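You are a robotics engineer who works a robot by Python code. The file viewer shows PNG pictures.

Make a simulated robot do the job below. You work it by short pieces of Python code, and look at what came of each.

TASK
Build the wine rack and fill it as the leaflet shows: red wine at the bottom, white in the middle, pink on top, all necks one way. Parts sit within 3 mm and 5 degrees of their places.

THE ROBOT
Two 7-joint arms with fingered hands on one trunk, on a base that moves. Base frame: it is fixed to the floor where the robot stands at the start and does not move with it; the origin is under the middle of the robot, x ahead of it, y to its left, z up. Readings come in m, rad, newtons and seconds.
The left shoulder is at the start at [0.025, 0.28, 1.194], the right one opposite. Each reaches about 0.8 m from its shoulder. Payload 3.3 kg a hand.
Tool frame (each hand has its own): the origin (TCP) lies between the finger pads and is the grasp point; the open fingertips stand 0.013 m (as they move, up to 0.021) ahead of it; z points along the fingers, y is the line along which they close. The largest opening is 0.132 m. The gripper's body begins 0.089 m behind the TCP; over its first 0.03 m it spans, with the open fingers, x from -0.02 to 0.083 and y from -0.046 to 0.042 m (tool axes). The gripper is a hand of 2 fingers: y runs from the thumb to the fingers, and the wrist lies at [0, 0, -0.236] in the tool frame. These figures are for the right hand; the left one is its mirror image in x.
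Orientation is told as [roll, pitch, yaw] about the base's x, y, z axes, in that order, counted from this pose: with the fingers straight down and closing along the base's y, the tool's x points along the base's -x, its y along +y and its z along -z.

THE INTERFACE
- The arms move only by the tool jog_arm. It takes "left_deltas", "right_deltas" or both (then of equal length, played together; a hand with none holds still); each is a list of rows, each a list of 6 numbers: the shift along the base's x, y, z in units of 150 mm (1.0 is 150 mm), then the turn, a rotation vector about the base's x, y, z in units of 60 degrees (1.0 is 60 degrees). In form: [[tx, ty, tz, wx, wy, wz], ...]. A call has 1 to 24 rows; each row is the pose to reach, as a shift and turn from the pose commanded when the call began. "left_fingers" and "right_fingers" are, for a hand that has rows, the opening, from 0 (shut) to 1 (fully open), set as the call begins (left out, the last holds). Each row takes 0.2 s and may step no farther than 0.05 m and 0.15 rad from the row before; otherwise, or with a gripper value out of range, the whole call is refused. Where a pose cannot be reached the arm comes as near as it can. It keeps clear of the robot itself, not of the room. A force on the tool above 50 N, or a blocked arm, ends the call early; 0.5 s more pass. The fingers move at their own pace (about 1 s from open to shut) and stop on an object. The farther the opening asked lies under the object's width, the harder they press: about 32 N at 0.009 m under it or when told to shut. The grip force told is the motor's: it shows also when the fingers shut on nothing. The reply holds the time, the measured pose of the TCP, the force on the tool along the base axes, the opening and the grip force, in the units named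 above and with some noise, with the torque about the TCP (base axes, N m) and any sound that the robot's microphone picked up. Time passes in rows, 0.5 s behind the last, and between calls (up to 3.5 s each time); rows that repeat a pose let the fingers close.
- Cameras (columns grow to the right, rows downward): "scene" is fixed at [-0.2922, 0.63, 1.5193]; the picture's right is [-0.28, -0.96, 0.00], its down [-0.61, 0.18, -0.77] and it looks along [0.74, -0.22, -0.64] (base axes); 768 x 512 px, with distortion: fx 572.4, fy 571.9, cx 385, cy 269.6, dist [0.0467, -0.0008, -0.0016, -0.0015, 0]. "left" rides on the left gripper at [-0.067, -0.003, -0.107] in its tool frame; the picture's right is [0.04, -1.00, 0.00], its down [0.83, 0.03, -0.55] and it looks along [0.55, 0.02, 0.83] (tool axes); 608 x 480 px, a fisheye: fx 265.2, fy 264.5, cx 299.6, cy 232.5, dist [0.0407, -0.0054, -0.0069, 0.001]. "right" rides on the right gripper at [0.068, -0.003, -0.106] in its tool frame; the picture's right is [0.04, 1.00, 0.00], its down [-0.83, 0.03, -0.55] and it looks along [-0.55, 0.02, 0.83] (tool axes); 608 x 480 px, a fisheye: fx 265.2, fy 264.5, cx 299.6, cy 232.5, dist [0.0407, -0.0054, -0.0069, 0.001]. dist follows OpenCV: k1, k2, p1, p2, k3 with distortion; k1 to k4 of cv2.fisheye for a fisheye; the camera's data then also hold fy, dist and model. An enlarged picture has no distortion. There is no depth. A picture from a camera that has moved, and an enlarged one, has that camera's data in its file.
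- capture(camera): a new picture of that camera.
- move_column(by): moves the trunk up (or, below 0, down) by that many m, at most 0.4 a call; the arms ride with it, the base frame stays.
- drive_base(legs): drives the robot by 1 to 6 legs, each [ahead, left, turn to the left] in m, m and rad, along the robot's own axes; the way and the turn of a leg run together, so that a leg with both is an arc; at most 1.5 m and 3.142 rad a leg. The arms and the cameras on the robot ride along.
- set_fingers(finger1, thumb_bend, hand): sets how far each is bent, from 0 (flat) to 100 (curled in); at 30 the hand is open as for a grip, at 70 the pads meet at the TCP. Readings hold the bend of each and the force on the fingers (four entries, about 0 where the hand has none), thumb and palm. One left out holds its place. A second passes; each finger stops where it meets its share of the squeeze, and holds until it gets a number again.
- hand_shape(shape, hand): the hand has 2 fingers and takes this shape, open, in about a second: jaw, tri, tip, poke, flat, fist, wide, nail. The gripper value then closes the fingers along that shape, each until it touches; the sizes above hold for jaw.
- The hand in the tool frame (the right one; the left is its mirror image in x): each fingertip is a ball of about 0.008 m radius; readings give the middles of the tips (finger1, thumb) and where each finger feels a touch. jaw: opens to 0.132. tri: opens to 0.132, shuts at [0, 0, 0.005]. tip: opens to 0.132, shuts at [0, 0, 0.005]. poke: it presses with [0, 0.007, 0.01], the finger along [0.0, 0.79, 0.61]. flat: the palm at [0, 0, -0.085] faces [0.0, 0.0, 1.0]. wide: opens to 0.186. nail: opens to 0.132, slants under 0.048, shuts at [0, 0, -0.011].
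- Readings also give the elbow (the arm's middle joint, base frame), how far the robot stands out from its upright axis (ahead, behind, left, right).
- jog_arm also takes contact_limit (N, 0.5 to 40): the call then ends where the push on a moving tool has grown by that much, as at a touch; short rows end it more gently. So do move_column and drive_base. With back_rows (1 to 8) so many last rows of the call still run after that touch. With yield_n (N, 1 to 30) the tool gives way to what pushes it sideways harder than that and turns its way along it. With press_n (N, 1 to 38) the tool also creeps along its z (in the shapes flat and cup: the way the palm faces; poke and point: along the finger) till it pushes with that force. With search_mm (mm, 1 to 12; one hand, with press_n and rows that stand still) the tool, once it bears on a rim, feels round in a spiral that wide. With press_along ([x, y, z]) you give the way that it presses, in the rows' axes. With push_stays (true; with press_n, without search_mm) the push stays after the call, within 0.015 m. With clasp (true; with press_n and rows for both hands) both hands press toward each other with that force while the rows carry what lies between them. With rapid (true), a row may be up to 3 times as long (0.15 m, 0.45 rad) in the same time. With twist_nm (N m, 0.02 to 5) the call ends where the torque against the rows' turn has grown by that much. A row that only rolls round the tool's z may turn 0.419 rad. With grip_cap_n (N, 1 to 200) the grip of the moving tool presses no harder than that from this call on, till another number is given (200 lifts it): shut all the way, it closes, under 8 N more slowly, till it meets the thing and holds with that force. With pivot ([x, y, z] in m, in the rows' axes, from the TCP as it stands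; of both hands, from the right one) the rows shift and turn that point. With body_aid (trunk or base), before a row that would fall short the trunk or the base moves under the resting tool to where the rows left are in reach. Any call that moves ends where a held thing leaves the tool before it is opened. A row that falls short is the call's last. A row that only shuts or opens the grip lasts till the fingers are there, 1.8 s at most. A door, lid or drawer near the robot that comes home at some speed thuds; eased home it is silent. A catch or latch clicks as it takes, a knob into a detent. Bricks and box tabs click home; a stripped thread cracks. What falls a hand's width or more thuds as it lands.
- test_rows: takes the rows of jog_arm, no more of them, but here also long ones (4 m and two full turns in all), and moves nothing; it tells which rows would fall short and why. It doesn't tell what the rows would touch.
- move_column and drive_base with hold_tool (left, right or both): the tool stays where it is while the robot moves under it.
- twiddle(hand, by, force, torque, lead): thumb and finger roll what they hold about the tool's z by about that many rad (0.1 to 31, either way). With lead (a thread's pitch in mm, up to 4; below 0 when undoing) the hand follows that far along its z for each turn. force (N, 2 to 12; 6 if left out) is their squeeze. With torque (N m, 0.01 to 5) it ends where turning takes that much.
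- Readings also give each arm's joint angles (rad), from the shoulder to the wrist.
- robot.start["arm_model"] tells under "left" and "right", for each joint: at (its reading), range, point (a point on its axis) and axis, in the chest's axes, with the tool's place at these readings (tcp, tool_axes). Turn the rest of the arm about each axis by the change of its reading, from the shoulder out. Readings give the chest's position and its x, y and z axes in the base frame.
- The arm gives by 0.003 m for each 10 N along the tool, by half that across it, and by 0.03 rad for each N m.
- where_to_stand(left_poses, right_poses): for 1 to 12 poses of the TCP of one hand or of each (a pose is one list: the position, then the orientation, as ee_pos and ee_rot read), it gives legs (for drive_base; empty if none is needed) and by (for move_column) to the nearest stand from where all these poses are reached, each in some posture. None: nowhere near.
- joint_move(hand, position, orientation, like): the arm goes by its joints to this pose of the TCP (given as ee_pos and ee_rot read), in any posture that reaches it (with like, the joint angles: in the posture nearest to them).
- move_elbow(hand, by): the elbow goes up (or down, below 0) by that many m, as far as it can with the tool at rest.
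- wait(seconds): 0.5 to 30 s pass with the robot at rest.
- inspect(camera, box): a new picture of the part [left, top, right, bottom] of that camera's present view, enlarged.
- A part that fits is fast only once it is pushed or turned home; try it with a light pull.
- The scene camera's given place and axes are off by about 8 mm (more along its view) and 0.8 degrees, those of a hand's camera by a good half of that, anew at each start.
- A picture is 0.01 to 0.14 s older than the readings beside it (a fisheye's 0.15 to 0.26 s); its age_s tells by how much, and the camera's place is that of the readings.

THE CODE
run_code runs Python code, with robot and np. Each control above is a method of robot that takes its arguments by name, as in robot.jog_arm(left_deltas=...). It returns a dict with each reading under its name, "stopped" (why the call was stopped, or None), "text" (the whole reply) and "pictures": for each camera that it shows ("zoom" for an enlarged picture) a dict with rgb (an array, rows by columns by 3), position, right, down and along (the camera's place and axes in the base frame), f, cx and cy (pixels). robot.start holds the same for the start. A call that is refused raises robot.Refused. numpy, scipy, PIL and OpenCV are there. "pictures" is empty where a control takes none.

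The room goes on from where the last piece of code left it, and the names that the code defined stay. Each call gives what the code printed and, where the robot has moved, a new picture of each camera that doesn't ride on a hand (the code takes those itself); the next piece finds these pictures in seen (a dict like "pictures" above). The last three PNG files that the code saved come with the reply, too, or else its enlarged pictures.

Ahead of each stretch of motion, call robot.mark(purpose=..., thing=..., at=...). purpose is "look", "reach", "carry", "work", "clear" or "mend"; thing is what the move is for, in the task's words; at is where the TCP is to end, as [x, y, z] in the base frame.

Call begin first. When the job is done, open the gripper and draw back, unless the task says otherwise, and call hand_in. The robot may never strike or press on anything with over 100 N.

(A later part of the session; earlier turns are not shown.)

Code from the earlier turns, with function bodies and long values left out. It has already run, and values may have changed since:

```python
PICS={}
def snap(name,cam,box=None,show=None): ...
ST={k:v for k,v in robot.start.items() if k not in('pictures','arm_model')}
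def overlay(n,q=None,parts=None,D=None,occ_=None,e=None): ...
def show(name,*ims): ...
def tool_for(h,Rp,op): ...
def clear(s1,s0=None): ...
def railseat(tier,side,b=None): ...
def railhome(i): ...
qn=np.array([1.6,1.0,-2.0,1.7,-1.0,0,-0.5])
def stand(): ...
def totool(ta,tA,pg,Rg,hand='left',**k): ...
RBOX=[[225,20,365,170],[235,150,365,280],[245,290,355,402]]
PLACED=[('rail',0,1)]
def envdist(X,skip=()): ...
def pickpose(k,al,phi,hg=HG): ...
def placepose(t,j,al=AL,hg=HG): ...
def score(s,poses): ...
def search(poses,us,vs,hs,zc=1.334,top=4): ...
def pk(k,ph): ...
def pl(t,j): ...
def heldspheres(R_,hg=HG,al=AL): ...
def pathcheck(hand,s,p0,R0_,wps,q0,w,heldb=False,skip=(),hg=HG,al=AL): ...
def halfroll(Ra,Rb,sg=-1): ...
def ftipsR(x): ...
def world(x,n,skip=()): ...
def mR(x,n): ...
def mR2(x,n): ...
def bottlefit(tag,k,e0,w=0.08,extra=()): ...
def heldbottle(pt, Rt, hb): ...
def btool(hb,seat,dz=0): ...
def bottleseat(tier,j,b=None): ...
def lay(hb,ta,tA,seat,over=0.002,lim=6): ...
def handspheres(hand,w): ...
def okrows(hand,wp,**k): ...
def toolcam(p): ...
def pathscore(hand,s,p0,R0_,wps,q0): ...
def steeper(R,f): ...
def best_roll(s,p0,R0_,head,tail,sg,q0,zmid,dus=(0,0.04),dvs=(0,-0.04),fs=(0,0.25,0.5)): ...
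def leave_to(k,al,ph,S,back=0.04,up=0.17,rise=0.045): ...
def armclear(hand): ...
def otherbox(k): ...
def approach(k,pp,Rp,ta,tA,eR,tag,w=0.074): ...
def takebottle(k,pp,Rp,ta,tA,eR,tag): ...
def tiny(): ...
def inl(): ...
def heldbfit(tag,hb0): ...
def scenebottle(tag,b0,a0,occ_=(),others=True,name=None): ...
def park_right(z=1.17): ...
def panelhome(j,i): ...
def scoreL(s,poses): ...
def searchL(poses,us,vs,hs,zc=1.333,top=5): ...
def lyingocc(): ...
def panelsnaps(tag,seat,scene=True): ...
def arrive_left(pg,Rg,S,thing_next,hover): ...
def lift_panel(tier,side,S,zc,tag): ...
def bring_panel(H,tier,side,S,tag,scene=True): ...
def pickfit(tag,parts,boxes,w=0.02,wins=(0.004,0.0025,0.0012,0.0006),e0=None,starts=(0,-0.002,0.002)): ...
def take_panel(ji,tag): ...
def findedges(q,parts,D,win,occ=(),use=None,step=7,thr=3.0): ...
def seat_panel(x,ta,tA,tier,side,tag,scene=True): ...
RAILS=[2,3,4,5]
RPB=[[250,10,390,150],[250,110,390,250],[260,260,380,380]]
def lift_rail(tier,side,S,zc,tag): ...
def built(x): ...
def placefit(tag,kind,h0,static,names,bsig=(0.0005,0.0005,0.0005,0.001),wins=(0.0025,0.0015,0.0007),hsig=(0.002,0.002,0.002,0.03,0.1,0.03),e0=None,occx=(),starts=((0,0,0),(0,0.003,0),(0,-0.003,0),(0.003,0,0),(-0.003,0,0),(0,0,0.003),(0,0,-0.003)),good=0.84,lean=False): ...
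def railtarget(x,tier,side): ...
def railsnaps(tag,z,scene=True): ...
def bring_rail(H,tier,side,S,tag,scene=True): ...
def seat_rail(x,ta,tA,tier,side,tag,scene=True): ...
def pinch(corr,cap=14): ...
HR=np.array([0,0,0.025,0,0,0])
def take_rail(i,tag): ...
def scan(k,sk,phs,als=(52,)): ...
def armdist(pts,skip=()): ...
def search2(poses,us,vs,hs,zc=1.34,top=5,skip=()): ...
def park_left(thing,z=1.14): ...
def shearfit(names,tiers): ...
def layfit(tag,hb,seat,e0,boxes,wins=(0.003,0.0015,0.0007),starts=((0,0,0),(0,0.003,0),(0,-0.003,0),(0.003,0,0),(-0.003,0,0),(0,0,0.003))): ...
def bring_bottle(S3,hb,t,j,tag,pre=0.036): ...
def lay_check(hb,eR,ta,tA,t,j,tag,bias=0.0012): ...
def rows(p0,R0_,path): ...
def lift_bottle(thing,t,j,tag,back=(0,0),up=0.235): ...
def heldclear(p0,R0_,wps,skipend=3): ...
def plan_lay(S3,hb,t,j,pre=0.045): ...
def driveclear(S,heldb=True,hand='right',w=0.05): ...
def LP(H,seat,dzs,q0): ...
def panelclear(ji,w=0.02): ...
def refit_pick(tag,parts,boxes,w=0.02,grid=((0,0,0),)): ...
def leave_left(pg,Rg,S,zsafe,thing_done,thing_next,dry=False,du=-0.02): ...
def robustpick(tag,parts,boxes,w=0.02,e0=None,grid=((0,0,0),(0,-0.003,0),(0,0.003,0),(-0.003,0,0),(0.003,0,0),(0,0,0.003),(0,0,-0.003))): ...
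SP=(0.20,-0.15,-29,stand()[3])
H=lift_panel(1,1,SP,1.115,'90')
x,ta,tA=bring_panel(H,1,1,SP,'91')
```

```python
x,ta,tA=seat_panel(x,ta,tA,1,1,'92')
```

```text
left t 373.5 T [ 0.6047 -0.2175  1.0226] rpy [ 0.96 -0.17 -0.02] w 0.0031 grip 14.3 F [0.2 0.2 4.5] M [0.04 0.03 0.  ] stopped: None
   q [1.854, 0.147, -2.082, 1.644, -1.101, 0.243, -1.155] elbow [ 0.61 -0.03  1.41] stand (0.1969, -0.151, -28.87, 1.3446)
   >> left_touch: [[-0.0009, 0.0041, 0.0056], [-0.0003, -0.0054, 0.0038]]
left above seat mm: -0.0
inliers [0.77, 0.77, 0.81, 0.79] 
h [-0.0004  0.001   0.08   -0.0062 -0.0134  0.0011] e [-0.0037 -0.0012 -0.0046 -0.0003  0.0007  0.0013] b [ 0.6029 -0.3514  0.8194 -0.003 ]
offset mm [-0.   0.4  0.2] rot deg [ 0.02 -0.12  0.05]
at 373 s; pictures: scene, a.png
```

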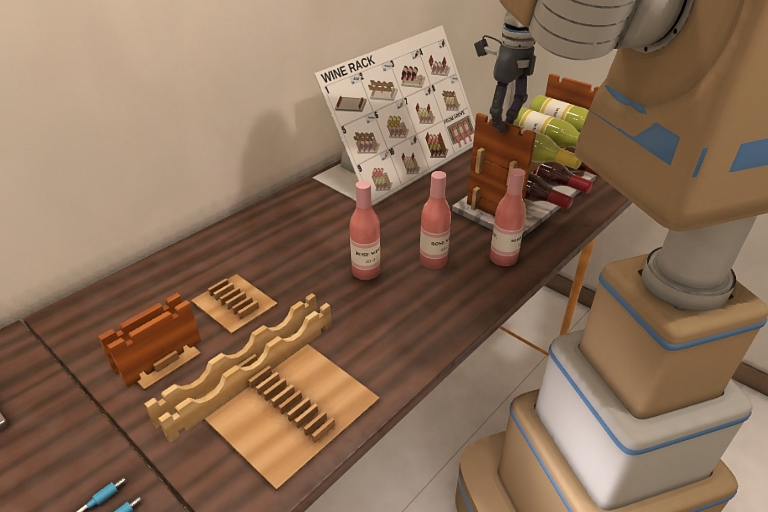

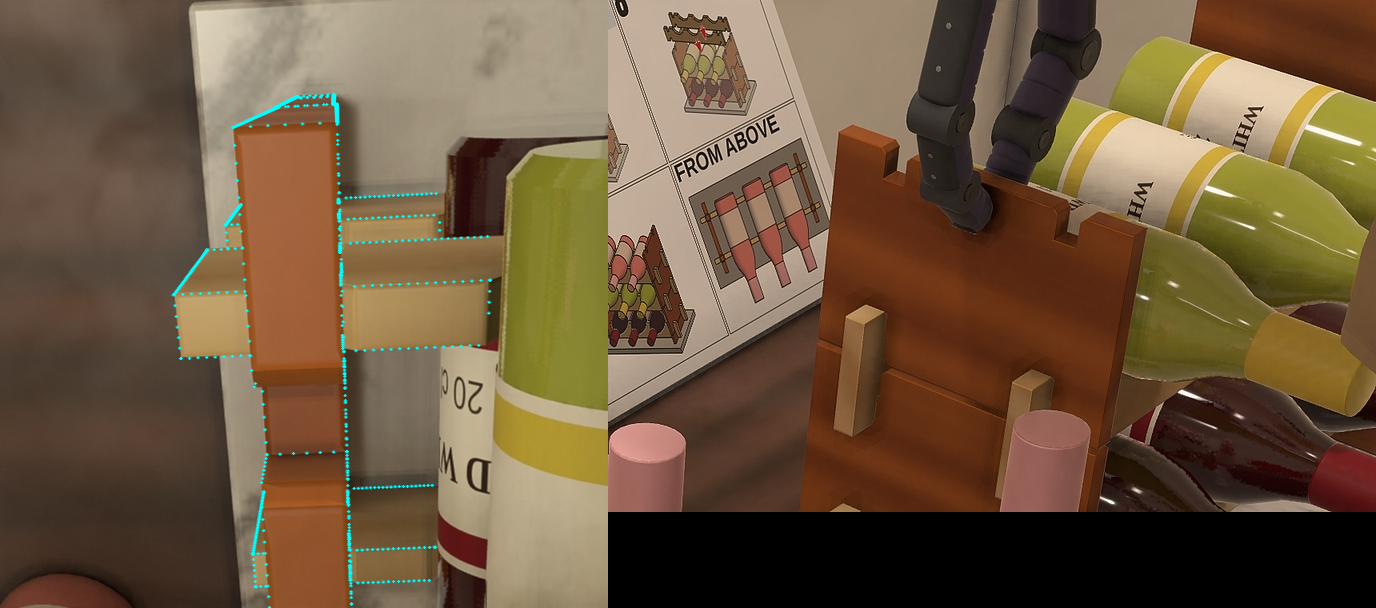

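```python
PLACED.append(('panel',1,1)); zc=stand()[3]
for i in (4,5): print(i,searchL(LP(HR,railhome(i),(0,0.1),qn),(0.15,0.18,0.21,0.24),(0.04,0.08,0.12),(-20,-14,-8,-2),zc=zc,top=6))
for s in(1,-1): print(s,searchL(LP(HR,railseat(2,s),(0,0.06),qn),(0.12,0.15,0.18),(-0.23,-0.27,-0.31),(-52,-45,-38),zc=zc,top=6))
print(RPB,RBOX); tiny()
```

```text
4 [(0.36, 0.21, 0.04, -2), (0.36, 0.18, 0.08, -2), (0.36, 0.18, 0.04, -2), (0.36, 0.15, 0.08, -8), (0.36, 0.15, 0.04, -8), (0.35, 0.24, 0.08, -2)]
5 [(0.36, 0.24, 0.04, -2), (0.36, 0.21, 0.08, -2), (0.36, 0.21, 0.04, -2), (0.36, 0.21, 0.04, -8), (0.36, 0.18, 0.08, -8), (0.36, 0.18, 0.04, -8)]
1 [(0.23, 0.18, -0.23, -38), (0.23, 0.18, -0.27, -38), (0.22, 0.18, -0.23, -45), (0.22, 0.18, -0.31, -38), (0.21, 0.15, -0.23, -38), (0.21, 0.15, -0.27, -38)]
-1 [(0.26, 0.18, -0.23, -38), (0.26, 0.18, -0.27, -38), (0.25, 0.18, -0.31, -38), (0.25, 0.15, -0.23, -38), (0.24, 0.18, -0.23, -45), (0.24, 0.15, -0.27, -38)]
[[250, 10, 390, 150], [250, 110, 390, 250], [260, 260, 380, 380]] [[225, 20, 365, 170], [235, 150, 365, 280], [245, 290, 355, 402]]
at 373 s; pictures: none, as the robot has not moved
```

```python
SK=(0.18,0.06,-8,zc)
pg,Rg=tool_for(HR,*railhome(4))
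leave_left(pg,Rg,SK,1.075,'side panel','rail',dry=True)
leave_left(pg,Rg,SK,1.075,'side panel','rail')
arrive_left(pg,Rg,SK,'rail',0.025)
parts=[('rail',*railhome(k)) for k in RAILS]
e,(ta,tA)=robustpick('93',parts,RPB); print((pg-ta)*1000)
show('a.png',overlay('L93_1'),overlay('L93_2'),overlay('L93_3'))
```

```text
err 0.000 mg 0.21 j2max 0.89 q [ 2.14  0.89 -2.25  1.84 -1.25  0.25 -0.55] {'hand': (0.033, 'panel9', 0), 'arm': (0.22, 'panel9', 0), 'held': (9,)}
err 0.000 mg 0.21 j2max 0.89 q [ 2.14  0.89 -2.25  1.84 -1.25  0.25 -0.55] {'hand': (0.033, 'panel9', 0), 'arm': (0.22, 'panel9', 0), 'held': (9,)}
left t 378.3 T [0.7117 0.0095 1.073 ] rpy [ 0.11 -0.12 69.43] w 0.0193 grip 0.0 F [ 0.3 -0.3  0.3] M [0.05 0.02 0.01] stopped: None
   q [2.073, 0.899, -2.189, 1.838, -1.286, 0.236, -0.546] elbow [0.62 0.19 1.43] stand (0.1969, -0.151, -28.87, 1.3459)
leg clearance 0.148, column to table edge 0.085
drove to (0.1848, 0.0609, -7.73, 1.3461) t 380.5 None
left t 383.1 T [0.6222 0.3884 0.8625] rpy [ 0.11  0.05 90.28] w 0.0193 grip 0.0 F [-0.6  0.4 -0.2] M [-0.01 -0.01 -0.04] stopped: None
   q [1.435, 0.71, -2.189, 1.365, -0.855, 0.03, -0.733] elbow [0.49 0.48 1.3 ] stand (0.1848, 0.0605, -7.84, 1.3487)
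inliers [0.87, 0.86, 0.87, 0.12, 0.87, 0.86, 0.87] e [ 0.001  -0.0004 -0.0001 -0.0003  0.0016  0.0003]
[  1.1542   1.4532 -25.3189]
at 383 s; pictures: scene, a.png
```

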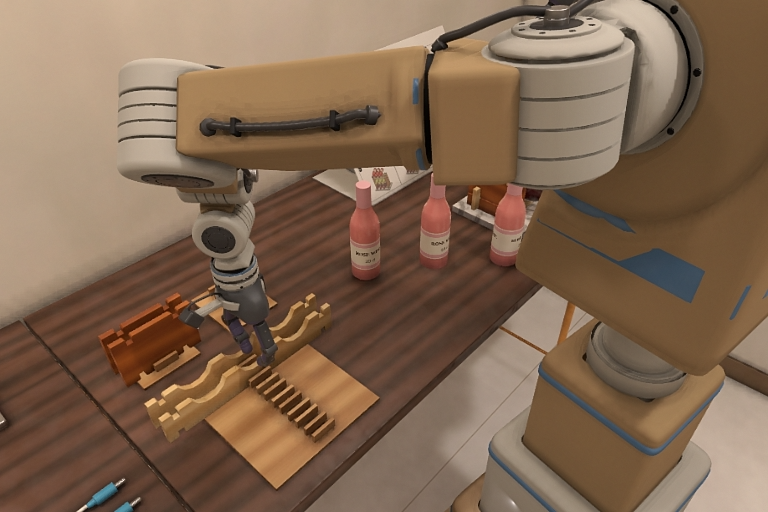

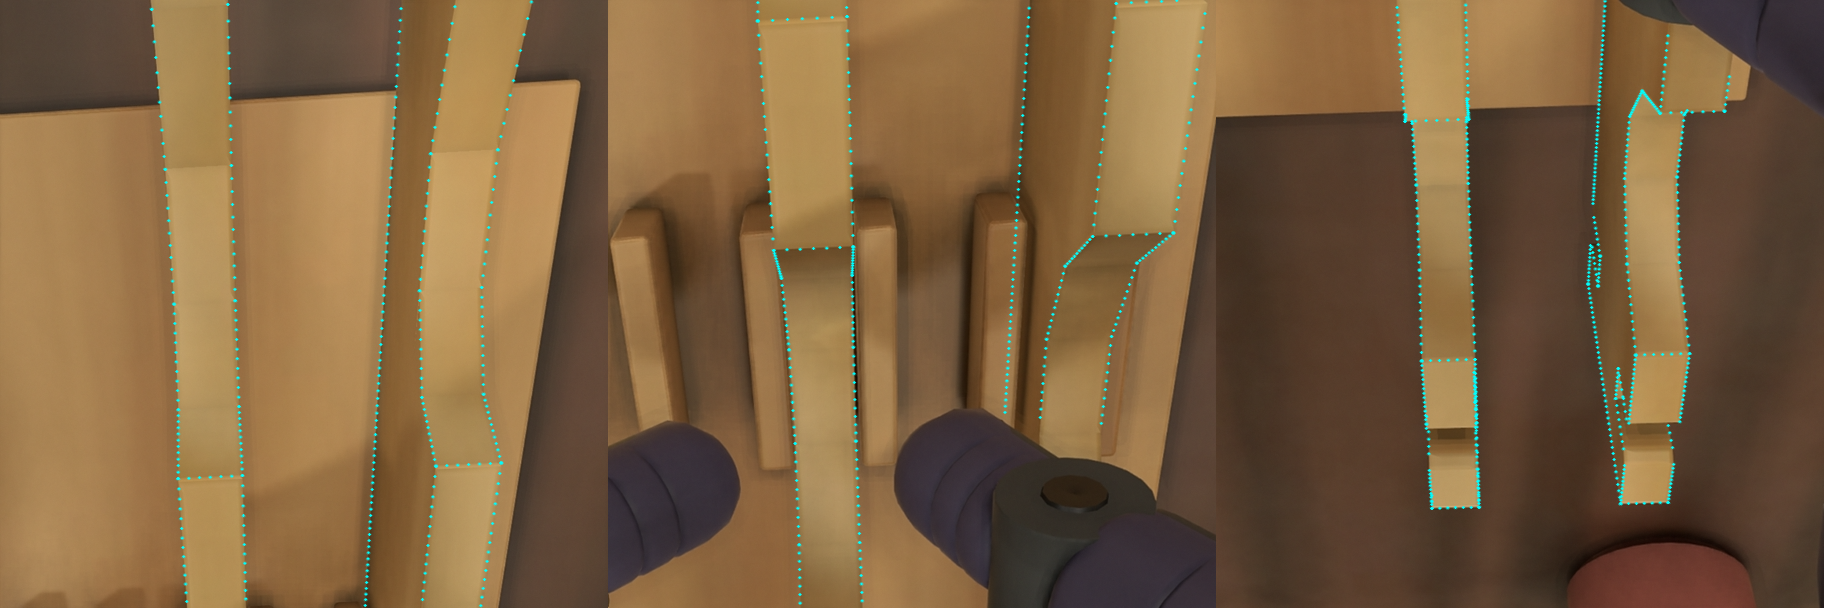

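```python
def finish_rail(i,tag,e,ta,tA):
    pg,Rg=tool_for(HR,*railhome(i)); parts=[('rail',*railhome(k)) for k in RAILS]
    totool(ta,tA,pg+[-0.0005 if i+1 in RAILS else 0,0,0.001],Rg,dmax=0.008,contact_limit=3)
    e,(ta,tA)=robustpick(tag,parts,RPB,e0=e); d=pg-ta; print('off',d*1000,ST['left_finger forces'])
    if np.abs(d).max()>0.0045 or inl()<0.5: raise Exception('off')
    pinch(d*[1,0,1] if np.abs(d[[0,2]]).max()>0.001 else d*0); RAILS.remove(i)
finish_rail(4,'94',e,ta,tA)
SR=(0.18,-0.25,-40,stand()[3]); print(clear(SR))
H=lift_rail(2,1,SR,1.095,'95')
```

```text
left t 384.7 T [0.6235 0.3897 0.8378] rpy [ 0.17  0.08 90.33] w 0.0193 grip 0.2 F [-0.4  0.   0. ] M [-0.01  0.03  0.  ] stopped: None
   q [1.361, 0.686, -2.154, 1.281, -0.838, 0.03, -0.773] elbow [0.49 0.47 1.28] stand (0.1848, 0.0605, -7.84, 1.3445)
inliers [0.8, 0.79, 0.76, 0.8, 0.81, 0.8, 0.76] e [ 0.0017  0.0006 -0.0007 -0.0002  0.0003  0.0022]
off [-0.1591  1.3608 -2.463 ] [0.0, 0.1, 0.0, 0.0, 0.0, 0.0]
left t 385.8 T [0.6244 0.3892 0.8353] rpy [ 0.17  0.08 90.29] w 0.0051 grip 13.3 F [-1.9 -0.1  0.5] M [-0.02  0.02  0.02] stopped: None
   q [1.354, 0.682, -2.154, 1.276, -0.833, 0.03, -0.777] elbow [0.49 0.47 1.28] stand (0.1848, 0.0605, -7.84, 1.3445)
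   >> left_touch: [[-0.0001, 0.0115, 0.0129], [0.0001, -0.0099, 0.0119]]
   fingers [9.5, 0.0, 0.0, 0.0, 8.3, 0.1]
leg clearance 0.124, column to table edge 0.080
[0.6292 0.22   1.095 ]
left t 389.6 T [0.6297 0.2224 1.095 ] rpy [ -0.32  -0.3  122.37] w 0.0044 grip 13.7 F [ 0.6 -0.7 -1.5] M [0.01 0.02 0.01] stopped: None
   q [1.995, 0.384, -2.051, 1.642, -1.236, 0.36, 0.354] elbow [0.51 0.39 1.45] stand (0.1849, 0.0605, -7.84, 1.3473)
   >> left_touch: [[-0.0001, 0.0056, 0.0056], [0.0001, -0.0038, 0.0055]]
held [ 0.0011 -0.0012  0.0237 -0.0051 -0.0793  0.0017] inliers 0.87 sd [0.     0.0002 0.0003 0.0032 0.0014 0.0004]
at 390 s; pictures: scene, a.png
```

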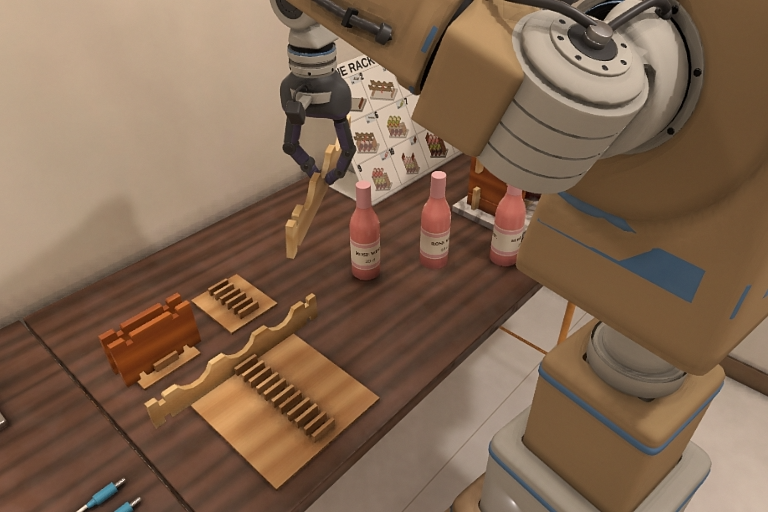

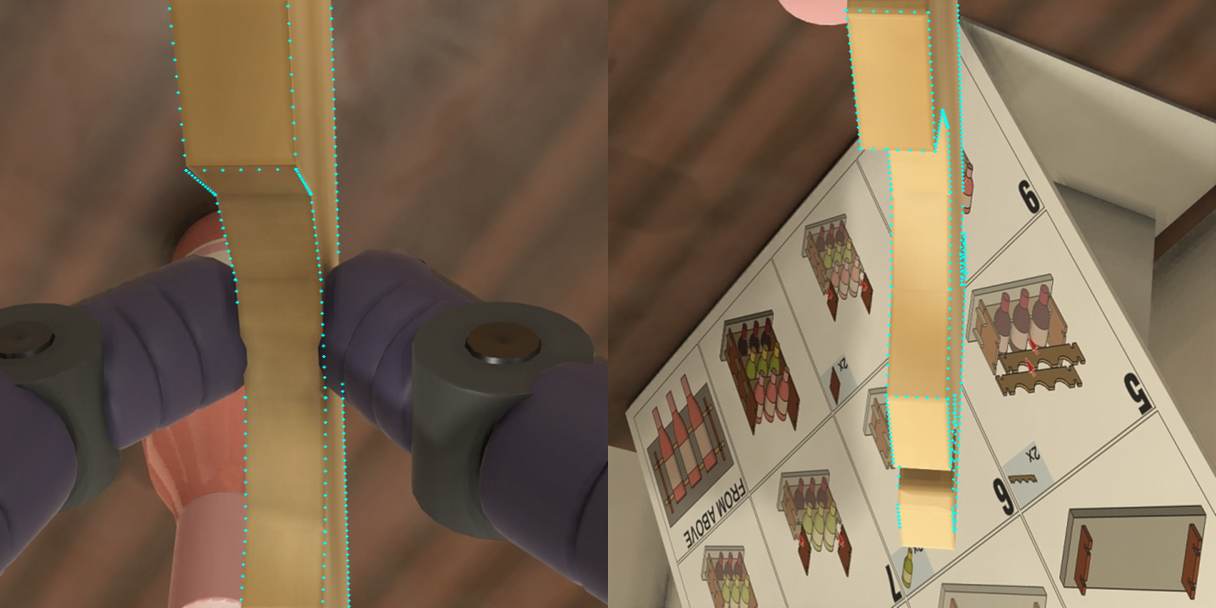

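```python
x,ta,tA=bring_rail(H,2,1,SR,'96')
```

```text
leg clearance 0.124, column to table edge 0.080
drove to (0.1842, -0.2466, -39.3, 1.3491) t 392.1 None
left t 393.6 T [ 0.6446 -0.3528  1.0672] rpy [ 4.56  0.04 89.75] w 0.0044 grip 14.1 F [-0.6  0.6 -1.3] M [ 0.02 -0.02  0.  ] stopped: None
   q [1.911, 0.354, -2.068, 1.517, -1.187, 0.408, 0.262] elbow [ 0.64 -0.15  1.43] stand (0.1844, -0.2464, -39.18, 1.3473)
   >> left_touch: [[0.0006, 0.006, 0.0048], [-0.0003, -0.0032, 0.0039]]
inliers [0.77, 0.77, 0.79, 0.77, 0.69, 0.77, 0.77] 
h [ 0.0009 -0.0011  0.0235 -0.0063 -0.0784  0.0022] e [-0.0034 -0.0005  0.     -0.0021  0.0036  0.0004] b [ 0.603  -0.3516  0.8193 -0.0023] lean [ 0.     -0.0005] [0.0015 0.0023] sh [-0.0001 -0.0005]
offset mm [ -0.6  -3.  -36.5] rot deg [ 0.6  -0.04 -0.12]
at 394 s; pictures: scene, a.png, b.png
```

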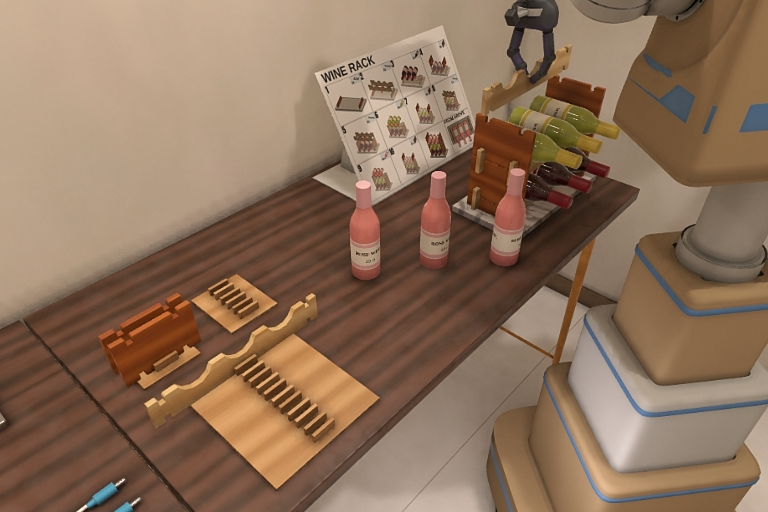

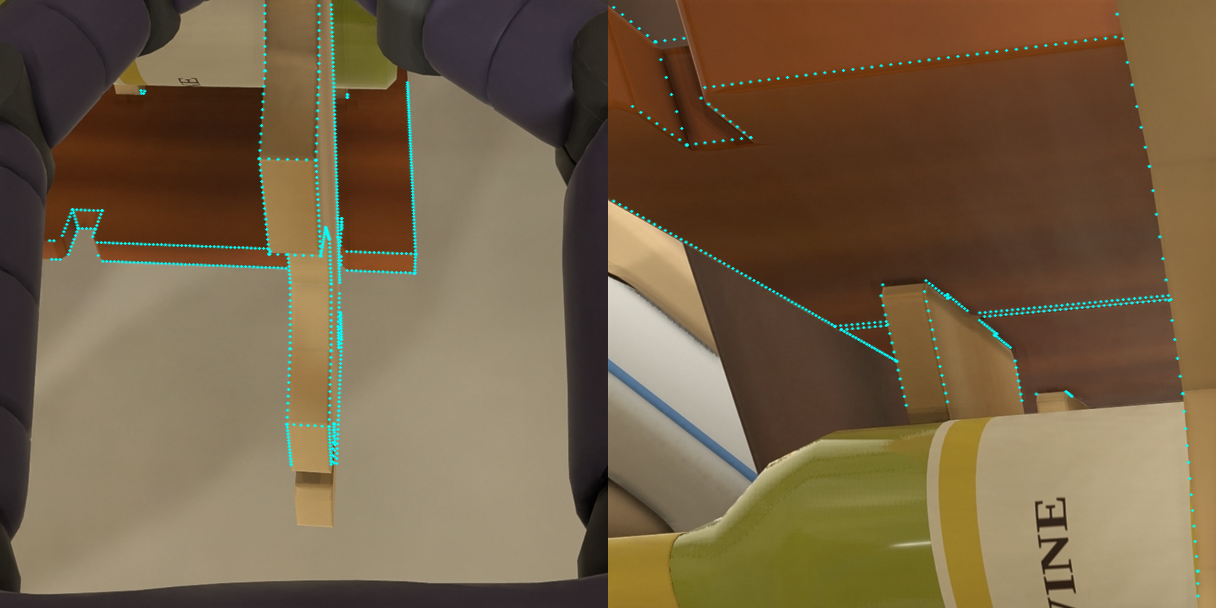

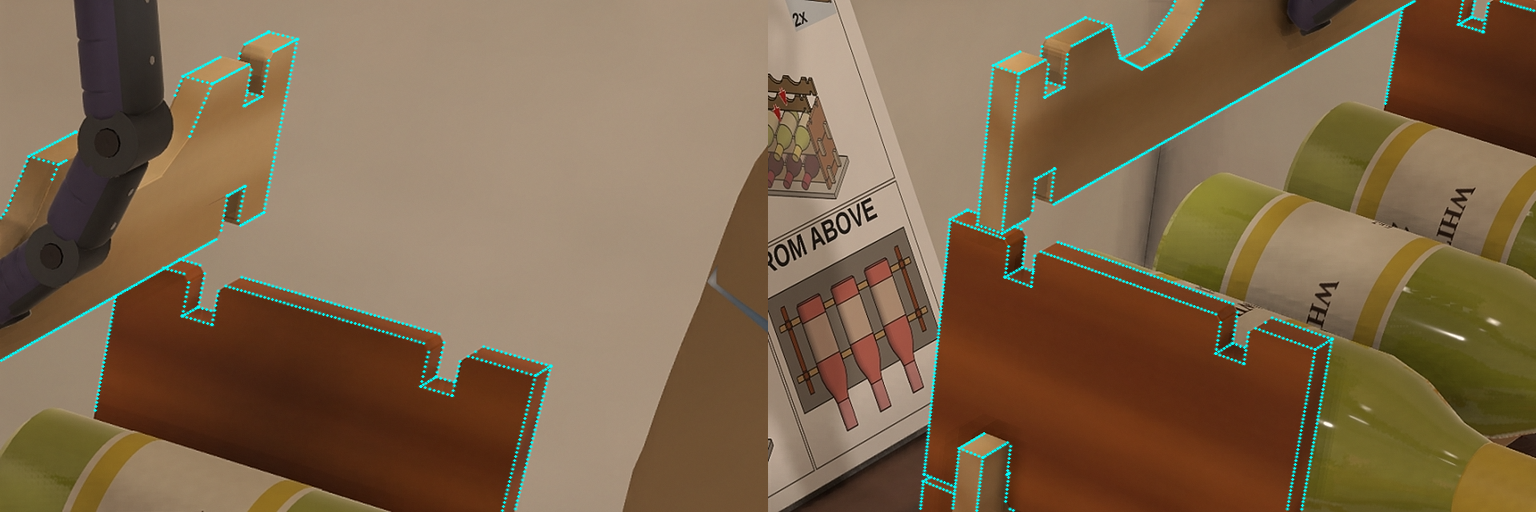

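```python
x,ta,tA=seat_rail(x,ta,tA,2,1,'97')
```

```text
left t 396.1 T [ 0.6434 -0.3581  1.0309] rpy [ 4.69 -0.84 89.75] w 0.0044 grip 14.2 F [0.6 0.5 2.4] M [-0.01 -0.03  0.01] stopped: None
   q [1.822, 0.312, -2.093, 1.454, -1.147, 0.365, 0.25] elbow [ 0.64 -0.16  1.41] stand (0.1844, -0.2464, -39.18, 1.3474)
   >> left_touch: [[0.0003, 0.0061, 0.0049], [0.0001, -0.0024, 0.0043]]
left above seat mm: 0.2
inliers [0.7, 0.68, 0.7] 
h [ 0.0011 -0.0012  0.0238 -0.0106 -0.083   0.0022] e [-0.0034  0.0015 -0.0019 -0.0016  0.0046  0.0004] b [ 0.6024 -0.3517  0.8196 -0.0035]
offset mm [0.2 0.8 0.4] rot deg [-0.04 -0.02  0.01]
at 396 s; pictures: scene, a.png
```

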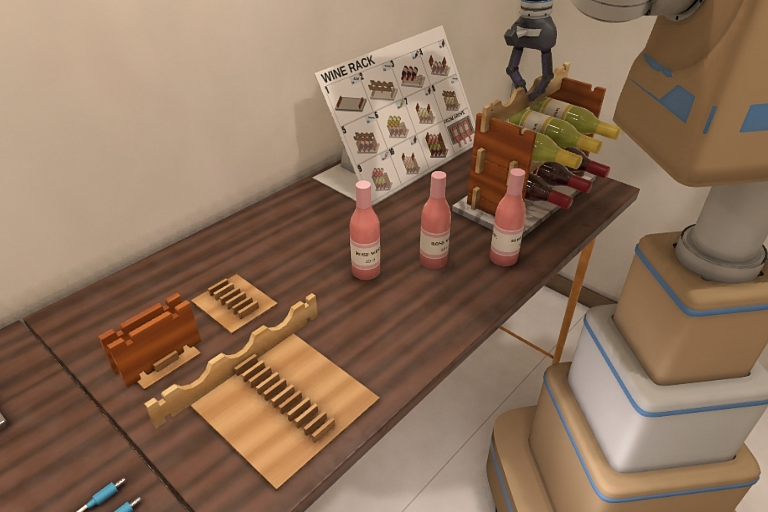

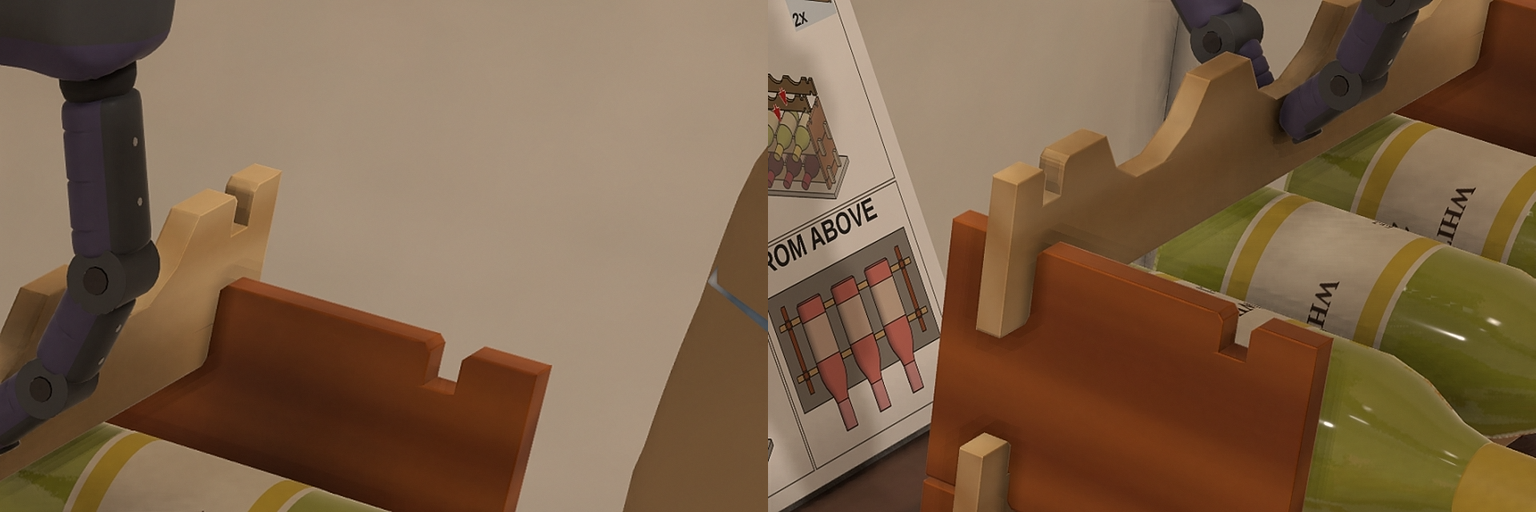

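```python
PLACED.append(('rail',2,1)); zc=stand()[3]
SK=(0.21,0.06,-7,zc)
pg,Rg=tool_for(HR,*railhome(5))
wp=leave_left(pg,Rg,SK,1.105,'rail','rail',dry=True); print([w[0] for w in wp],clear(SK)); tiny()
```

```text
err 0.000 mg 0.23 j2max 0.82 q [ 2.23  0.82 -2.31  1.79 -1.24  0.35 -0.57] {'hand': (0.015, 'rail10', 0), 'arm': (0.199, 'rail10', 0), 'held': (9,)}
[array([ 0.6434, -0.3581,  1.0609]), array([ 0.6434, -0.3581,  1.085 ]), array([ 0.7242, -0.194 ,  1.105 ])] leg clearance 0.123, column to table edge 0.068
at 396 s; pictures: scene
```

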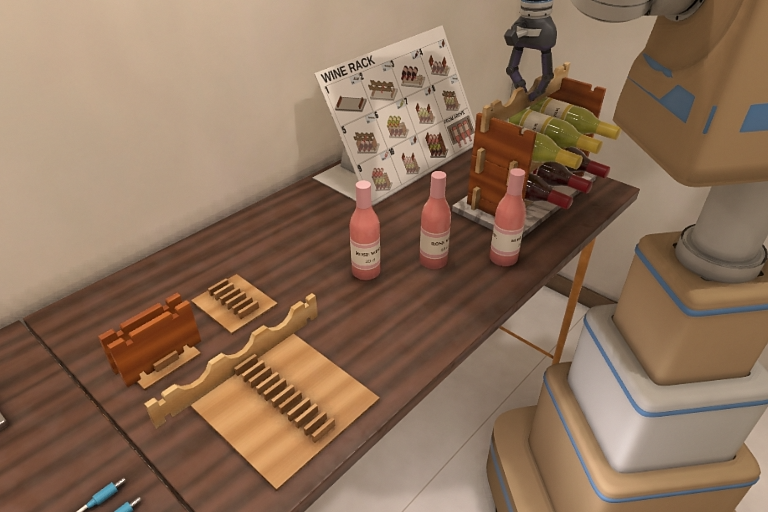

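```python
leave_left(pg,Rg,SK,1.11,'rail','rail')
arrive_left(pg,Rg,SK,'rail',0.025)
parts=[('rail',*railhome(k)) for k in RAILS]
e,(ta,tA)=robustpick('98',parts,RPB); print((pg-ta)*1000)
show('a.png',overlay('L98_1'),overlay('L98_2'),overlay('L98_3'))
```

```text
err 0.000 mg 0.22 j2max 0.82 q [ 2.24  0.82 -2.31  1.79 -1.24  0.36 -0.57] {'hand': (0.015, 'rail10', 0), 'arm': (0.2, 'rail10', 0), 'held': (9,)}
left t 400.2 T [ 0.7223 -0.1936  1.107 ] rpy [-0.29 -0.   58.17] w 0.0196 grip 0.2 F [-0.5  0.1 -0.3] M [-0.03  0.02  0.01] stopped: None
   q [2.218, 0.812, -2.311, 1.803, -1.23, 0.354, -0.55] elbow [ 0.64 -0.    1.46] stand (0.1844, -0.2464, -39.18, 1.348)
leg clearance 0.123, column to table edge 0.068
drove to (0.2162, 0.0675, -7.78, 1.348) t 402.6 None
left t 405.7 T [0.6568 0.3945 0.8604] rpy [ 0.16 -0.03 90.32] w 0.0197 grip 0.1 F [ 0.4 -0.8  0.1] M [-0.03  0.01  0.  ] stopped: None
   q [1.436, 0.712, -2.196, 1.354, -0.85, 0.038, -0.733] elbow [0.53 0.48 1.3 ] stand (0.2163, 0.0669, -7.9, 1.3493)
inliers [0.86, 0.86, 0.75, 0.06, 0.86, 0.86, 0.85] e [ 0.001  -0.0008  0.0006 -0.     -0.0013  0.0033]
[  2.1338  -1.5017 -26.2039]
at 406 s; pictures: scene, a.png
```

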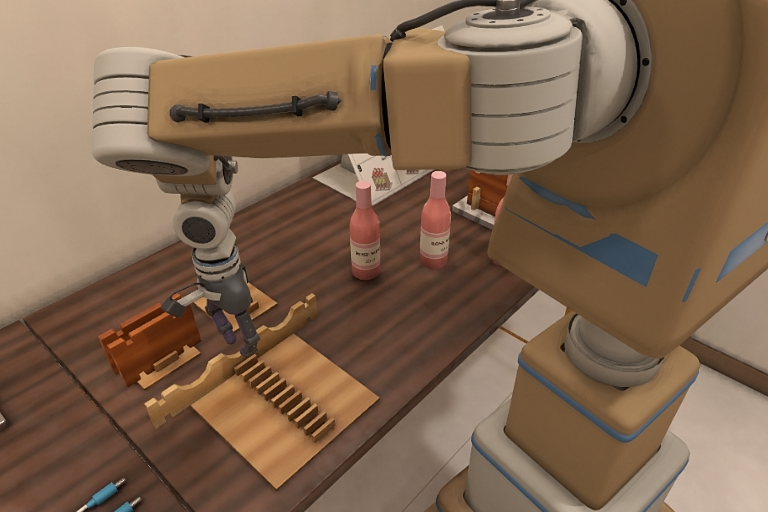

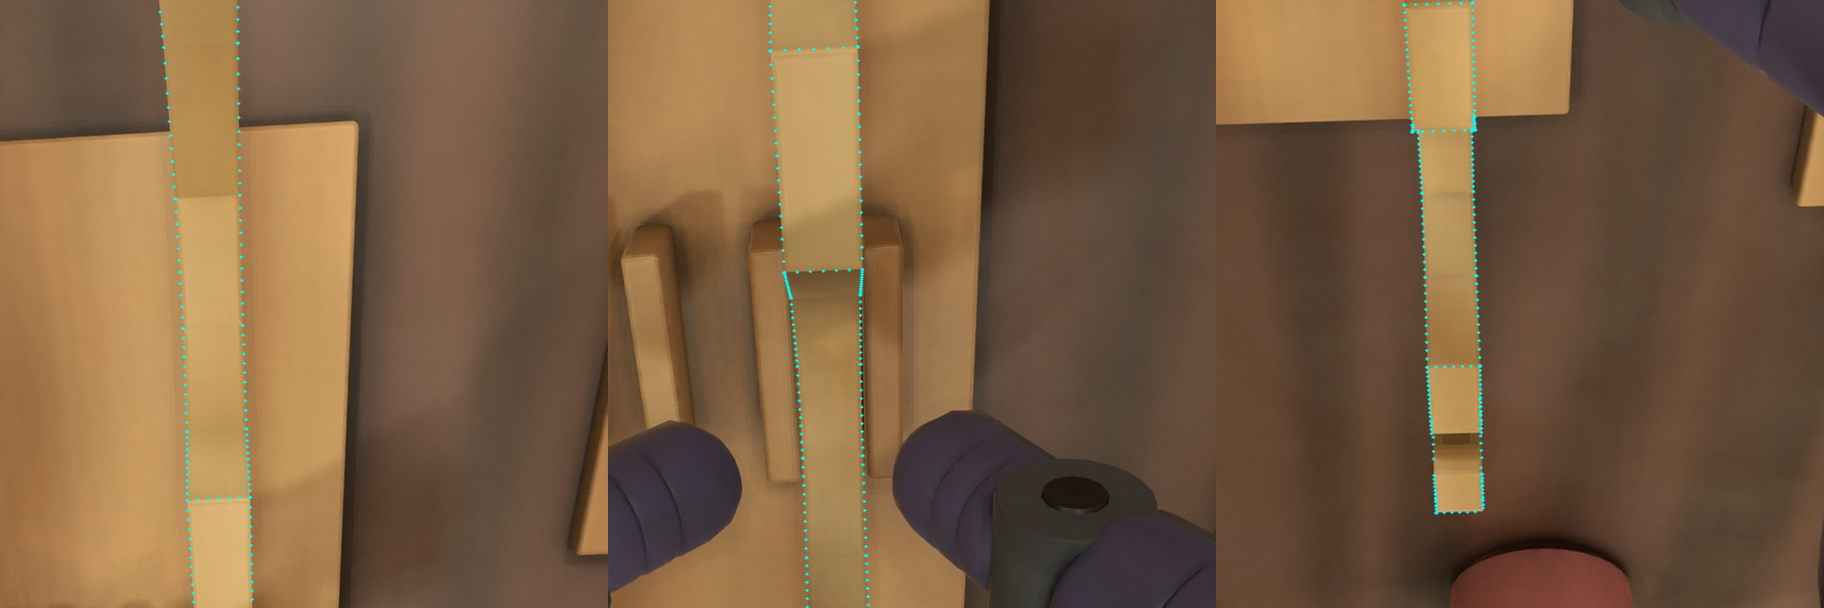

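```python
finish_rail(5,'99',e,ta,tA)
SR=(0.16,-0.25,-39,stand()[3]); print(clear(SR))
H=lift_rail(2,-1,SR,1.115,'100')
```

```text
left t 407.2 T [0.6604 0.3914 0.8376] rpy [ 0.14  0.4  90.34] w 0.0197 grip 0.1 F [ 0.  -0.4  0.3] M [ 0.    0.   -0.02] stopped: None
   q [1.349, 0.674, -2.155, 1.253, -0.82, 0.042, -0.777] elbow [0.53 0.47 1.28] stand (0.2163, 0.0669, -7.9, 1.347)
inliers [0.93, 0.93, 0.93, 0.93, 0.92, 0.92, 0.93] e [ 0.0038 -0.002   0.     -0.0004 -0.0002  0.0024]
off [-1.2265  0.2061 -2.3491] [0.0, 0.0, 0.0, 0.0, 0.0, 0.0]
left t 408.3 T [0.6593 0.3917 0.8358] rpy [ 0.08  0.34 90.28] w 0.0046 grip 14.5 F [-3.4  0.4  1.5] M [ 0.01  0.09 -0.01] stopped: None
   q [1.346, 0.672, -2.157, 1.248, -0.82, 0.045, -0.778] elbow [0.53 0.47 1.28] stand (0.2163, 0.0669, -7.9, 1.347)
   >> left_touch: [[0.0001, 0.0115, 0.0119], [0.0, -0.0091, 0.0124]]
   fingers [10.6, 0.0, 0.0, 0.1, 7.1, 0.0]
leg clearance 0.140, column to table edge 0.074
[0.6157 0.1895 1.115 ]
left t 411.8 T [0.6173 0.1904 1.1139] rpy [ -0.02  -0.26 121.05] w 0.0044 grip 13.9 F [-0.9  0.5 -0.9] M [0.01 0.01 0.02] stopped: None
   q [2.047, 0.347, -1.97, 1.82, -1.241, 0.372, 0.557] elbow [0.54 0.38 1.47] stand (0.2163, 0.0669, -7.9, 1.348)
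   >> left_touch: [[-0.0005, 0.0051, 0.0052], [-0.0003, -0.0034, 0.0036]]
held [ 0.0013  0.0003  0.0237  0.0001 -0.0682  0.0001] inliers 0.85 sd [0.     0.0003 0.0004 0.0032 0.0015 0.0004]
at 412 s; pictures: scene, a.png
```

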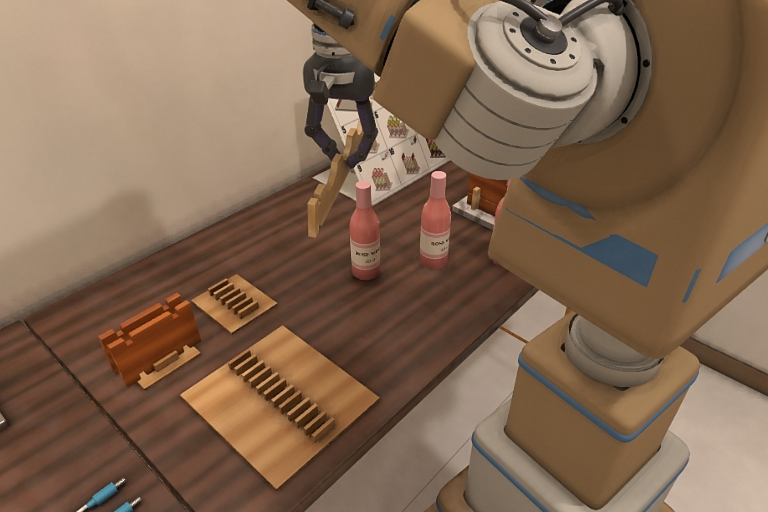

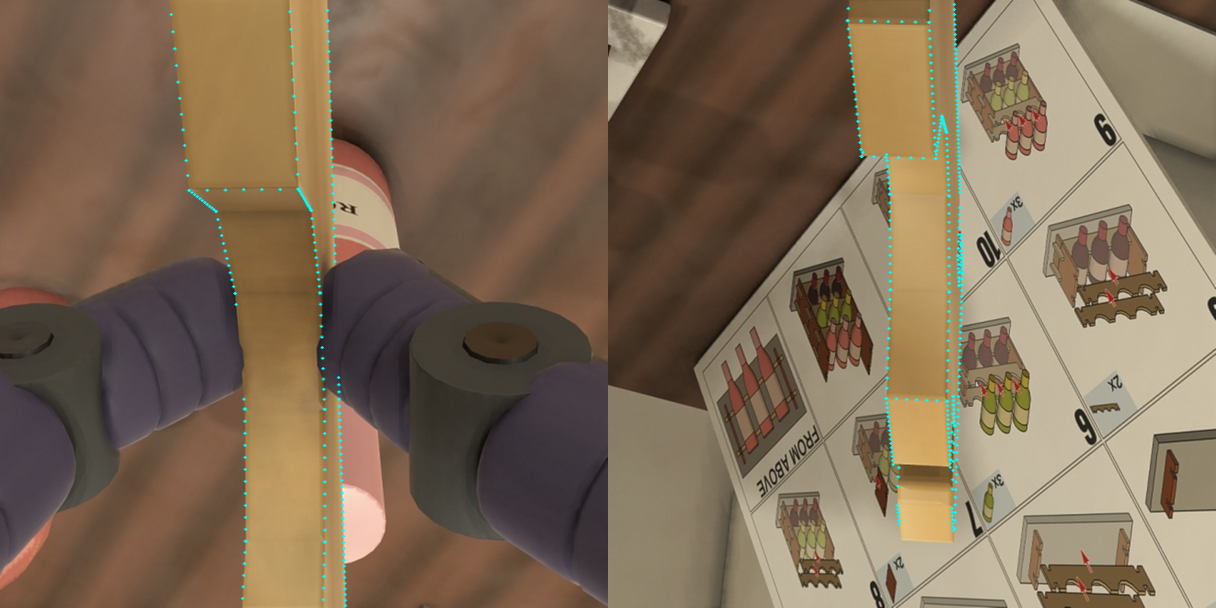

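```python
x,ta,tA=bring_rail(H,2,-1,SR,'101')
```

```text
leg clearance 0.140, column to table edge 0.074
drove to (0.1603, -0.2458, -40.04, 1.3475) t 414.0 None
left t 415.8 T [ 0.5671 -0.3539  1.0662] rpy [ 3.63 -0.05 90.02] w 0.0047 grip 14.0 F [ 0.5 -0.5  0.1] M [-0.02 -0.02 -0.04] stopped: None
   q [1.922, 0.356, -2.005, 1.758, -1.176, 0.316, 0.513] elbow [ 0.61 -0.16  1.43] stand (0.164, -0.2434, -39.87, 1.3476)
   >> left_touch: [[0.0003, 0.0063, 0.0053], [-0.0004, -0.0029, 0.0032]]
inliers [0.75, 0.74, 0.75, 0.73, 0.68, 0.75, 0.75] 
h [ 0.0012  0.0003  0.0236  0.005  -0.0697  0.0015] e [-0.0015  0.003  -0.0008 -0.0018  0.0037  0.0005] b [ 0.6024 -0.3518  0.8192 -0.0029] lean [-0.0016  0.0012] [0.0018 0.0026] sh [0.0003 0.0002]
offset mm [  1.3  -1.1 -35.5] rot deg [-0.25  0.19 -0.23]
at 416 s; pictures: scene, a.png, b.png
```

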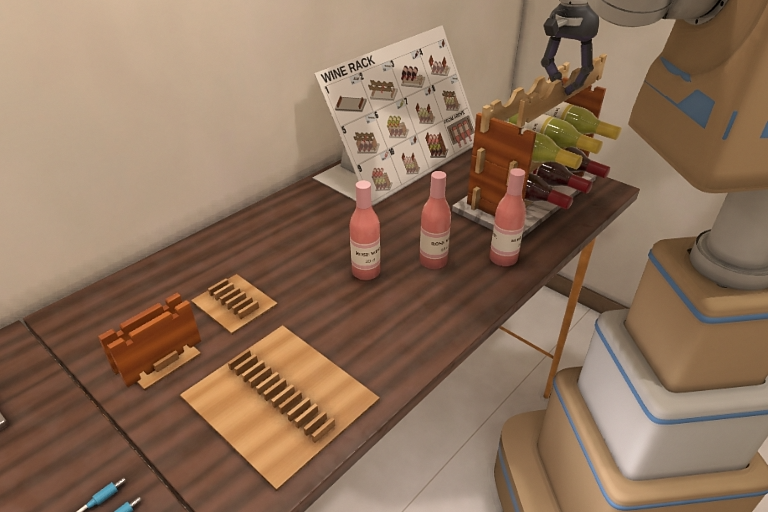

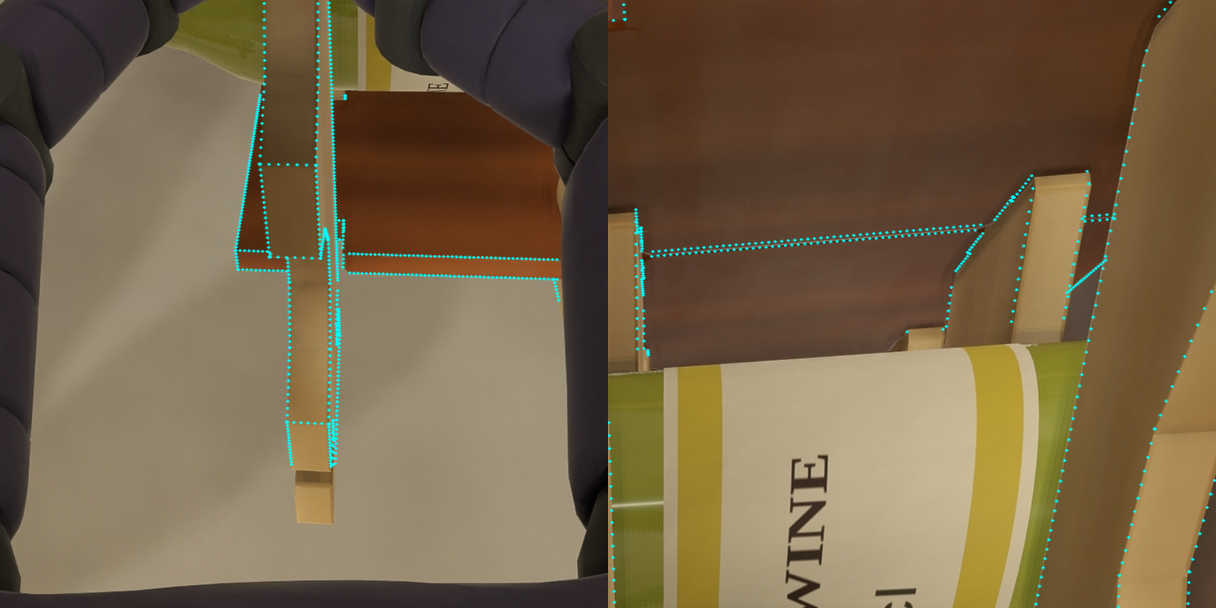

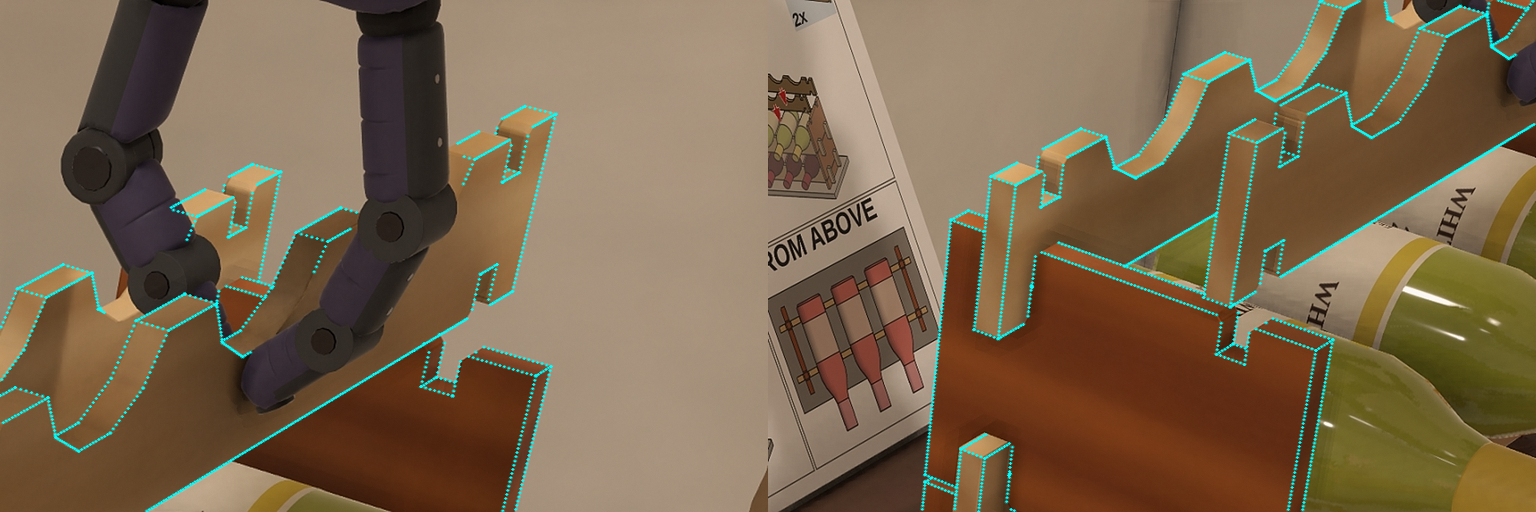

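```python
x,ta,tA=seat_rail(x,ta,tA,2,-1,'102')
```

```text
left t 418.2 T [ 0.5674 -0.3552  1.0299] rpy [ 4.03  0.16 89.39] w 0.0047 grip 14.4 F [0.6 0.2 2.2] M [0.02 0.01 0.01] stopped: None
   q [1.834, 0.346, -2.035, 1.717, -1.129, 0.248, 0.476] elbow [ 0.62 -0.16  1.41] stand (0.164, -0.2434, -39.87, 1.3476)
   >> left_touch: [[0.0005, 0.0054, 0.0053], [-0.0002, -0.0031, 0.0037]]
left above seat mm: -0.9
inliers [0.7, 0.7, 0.69] 
h [ 0.0012  0.      0.0234  0.006  -0.0698  0.0054] e [-0.0037  0.0018  0.0011 -0.0015  0.0039  0.0011] b [ 0.6024 -0.3518  0.8191 -0.0036]
offset mm [ 0.3  0.2 -0.2] rot deg [ 0.02 -0.13  0.05]
at 418 s; pictures: scene, a.png
```

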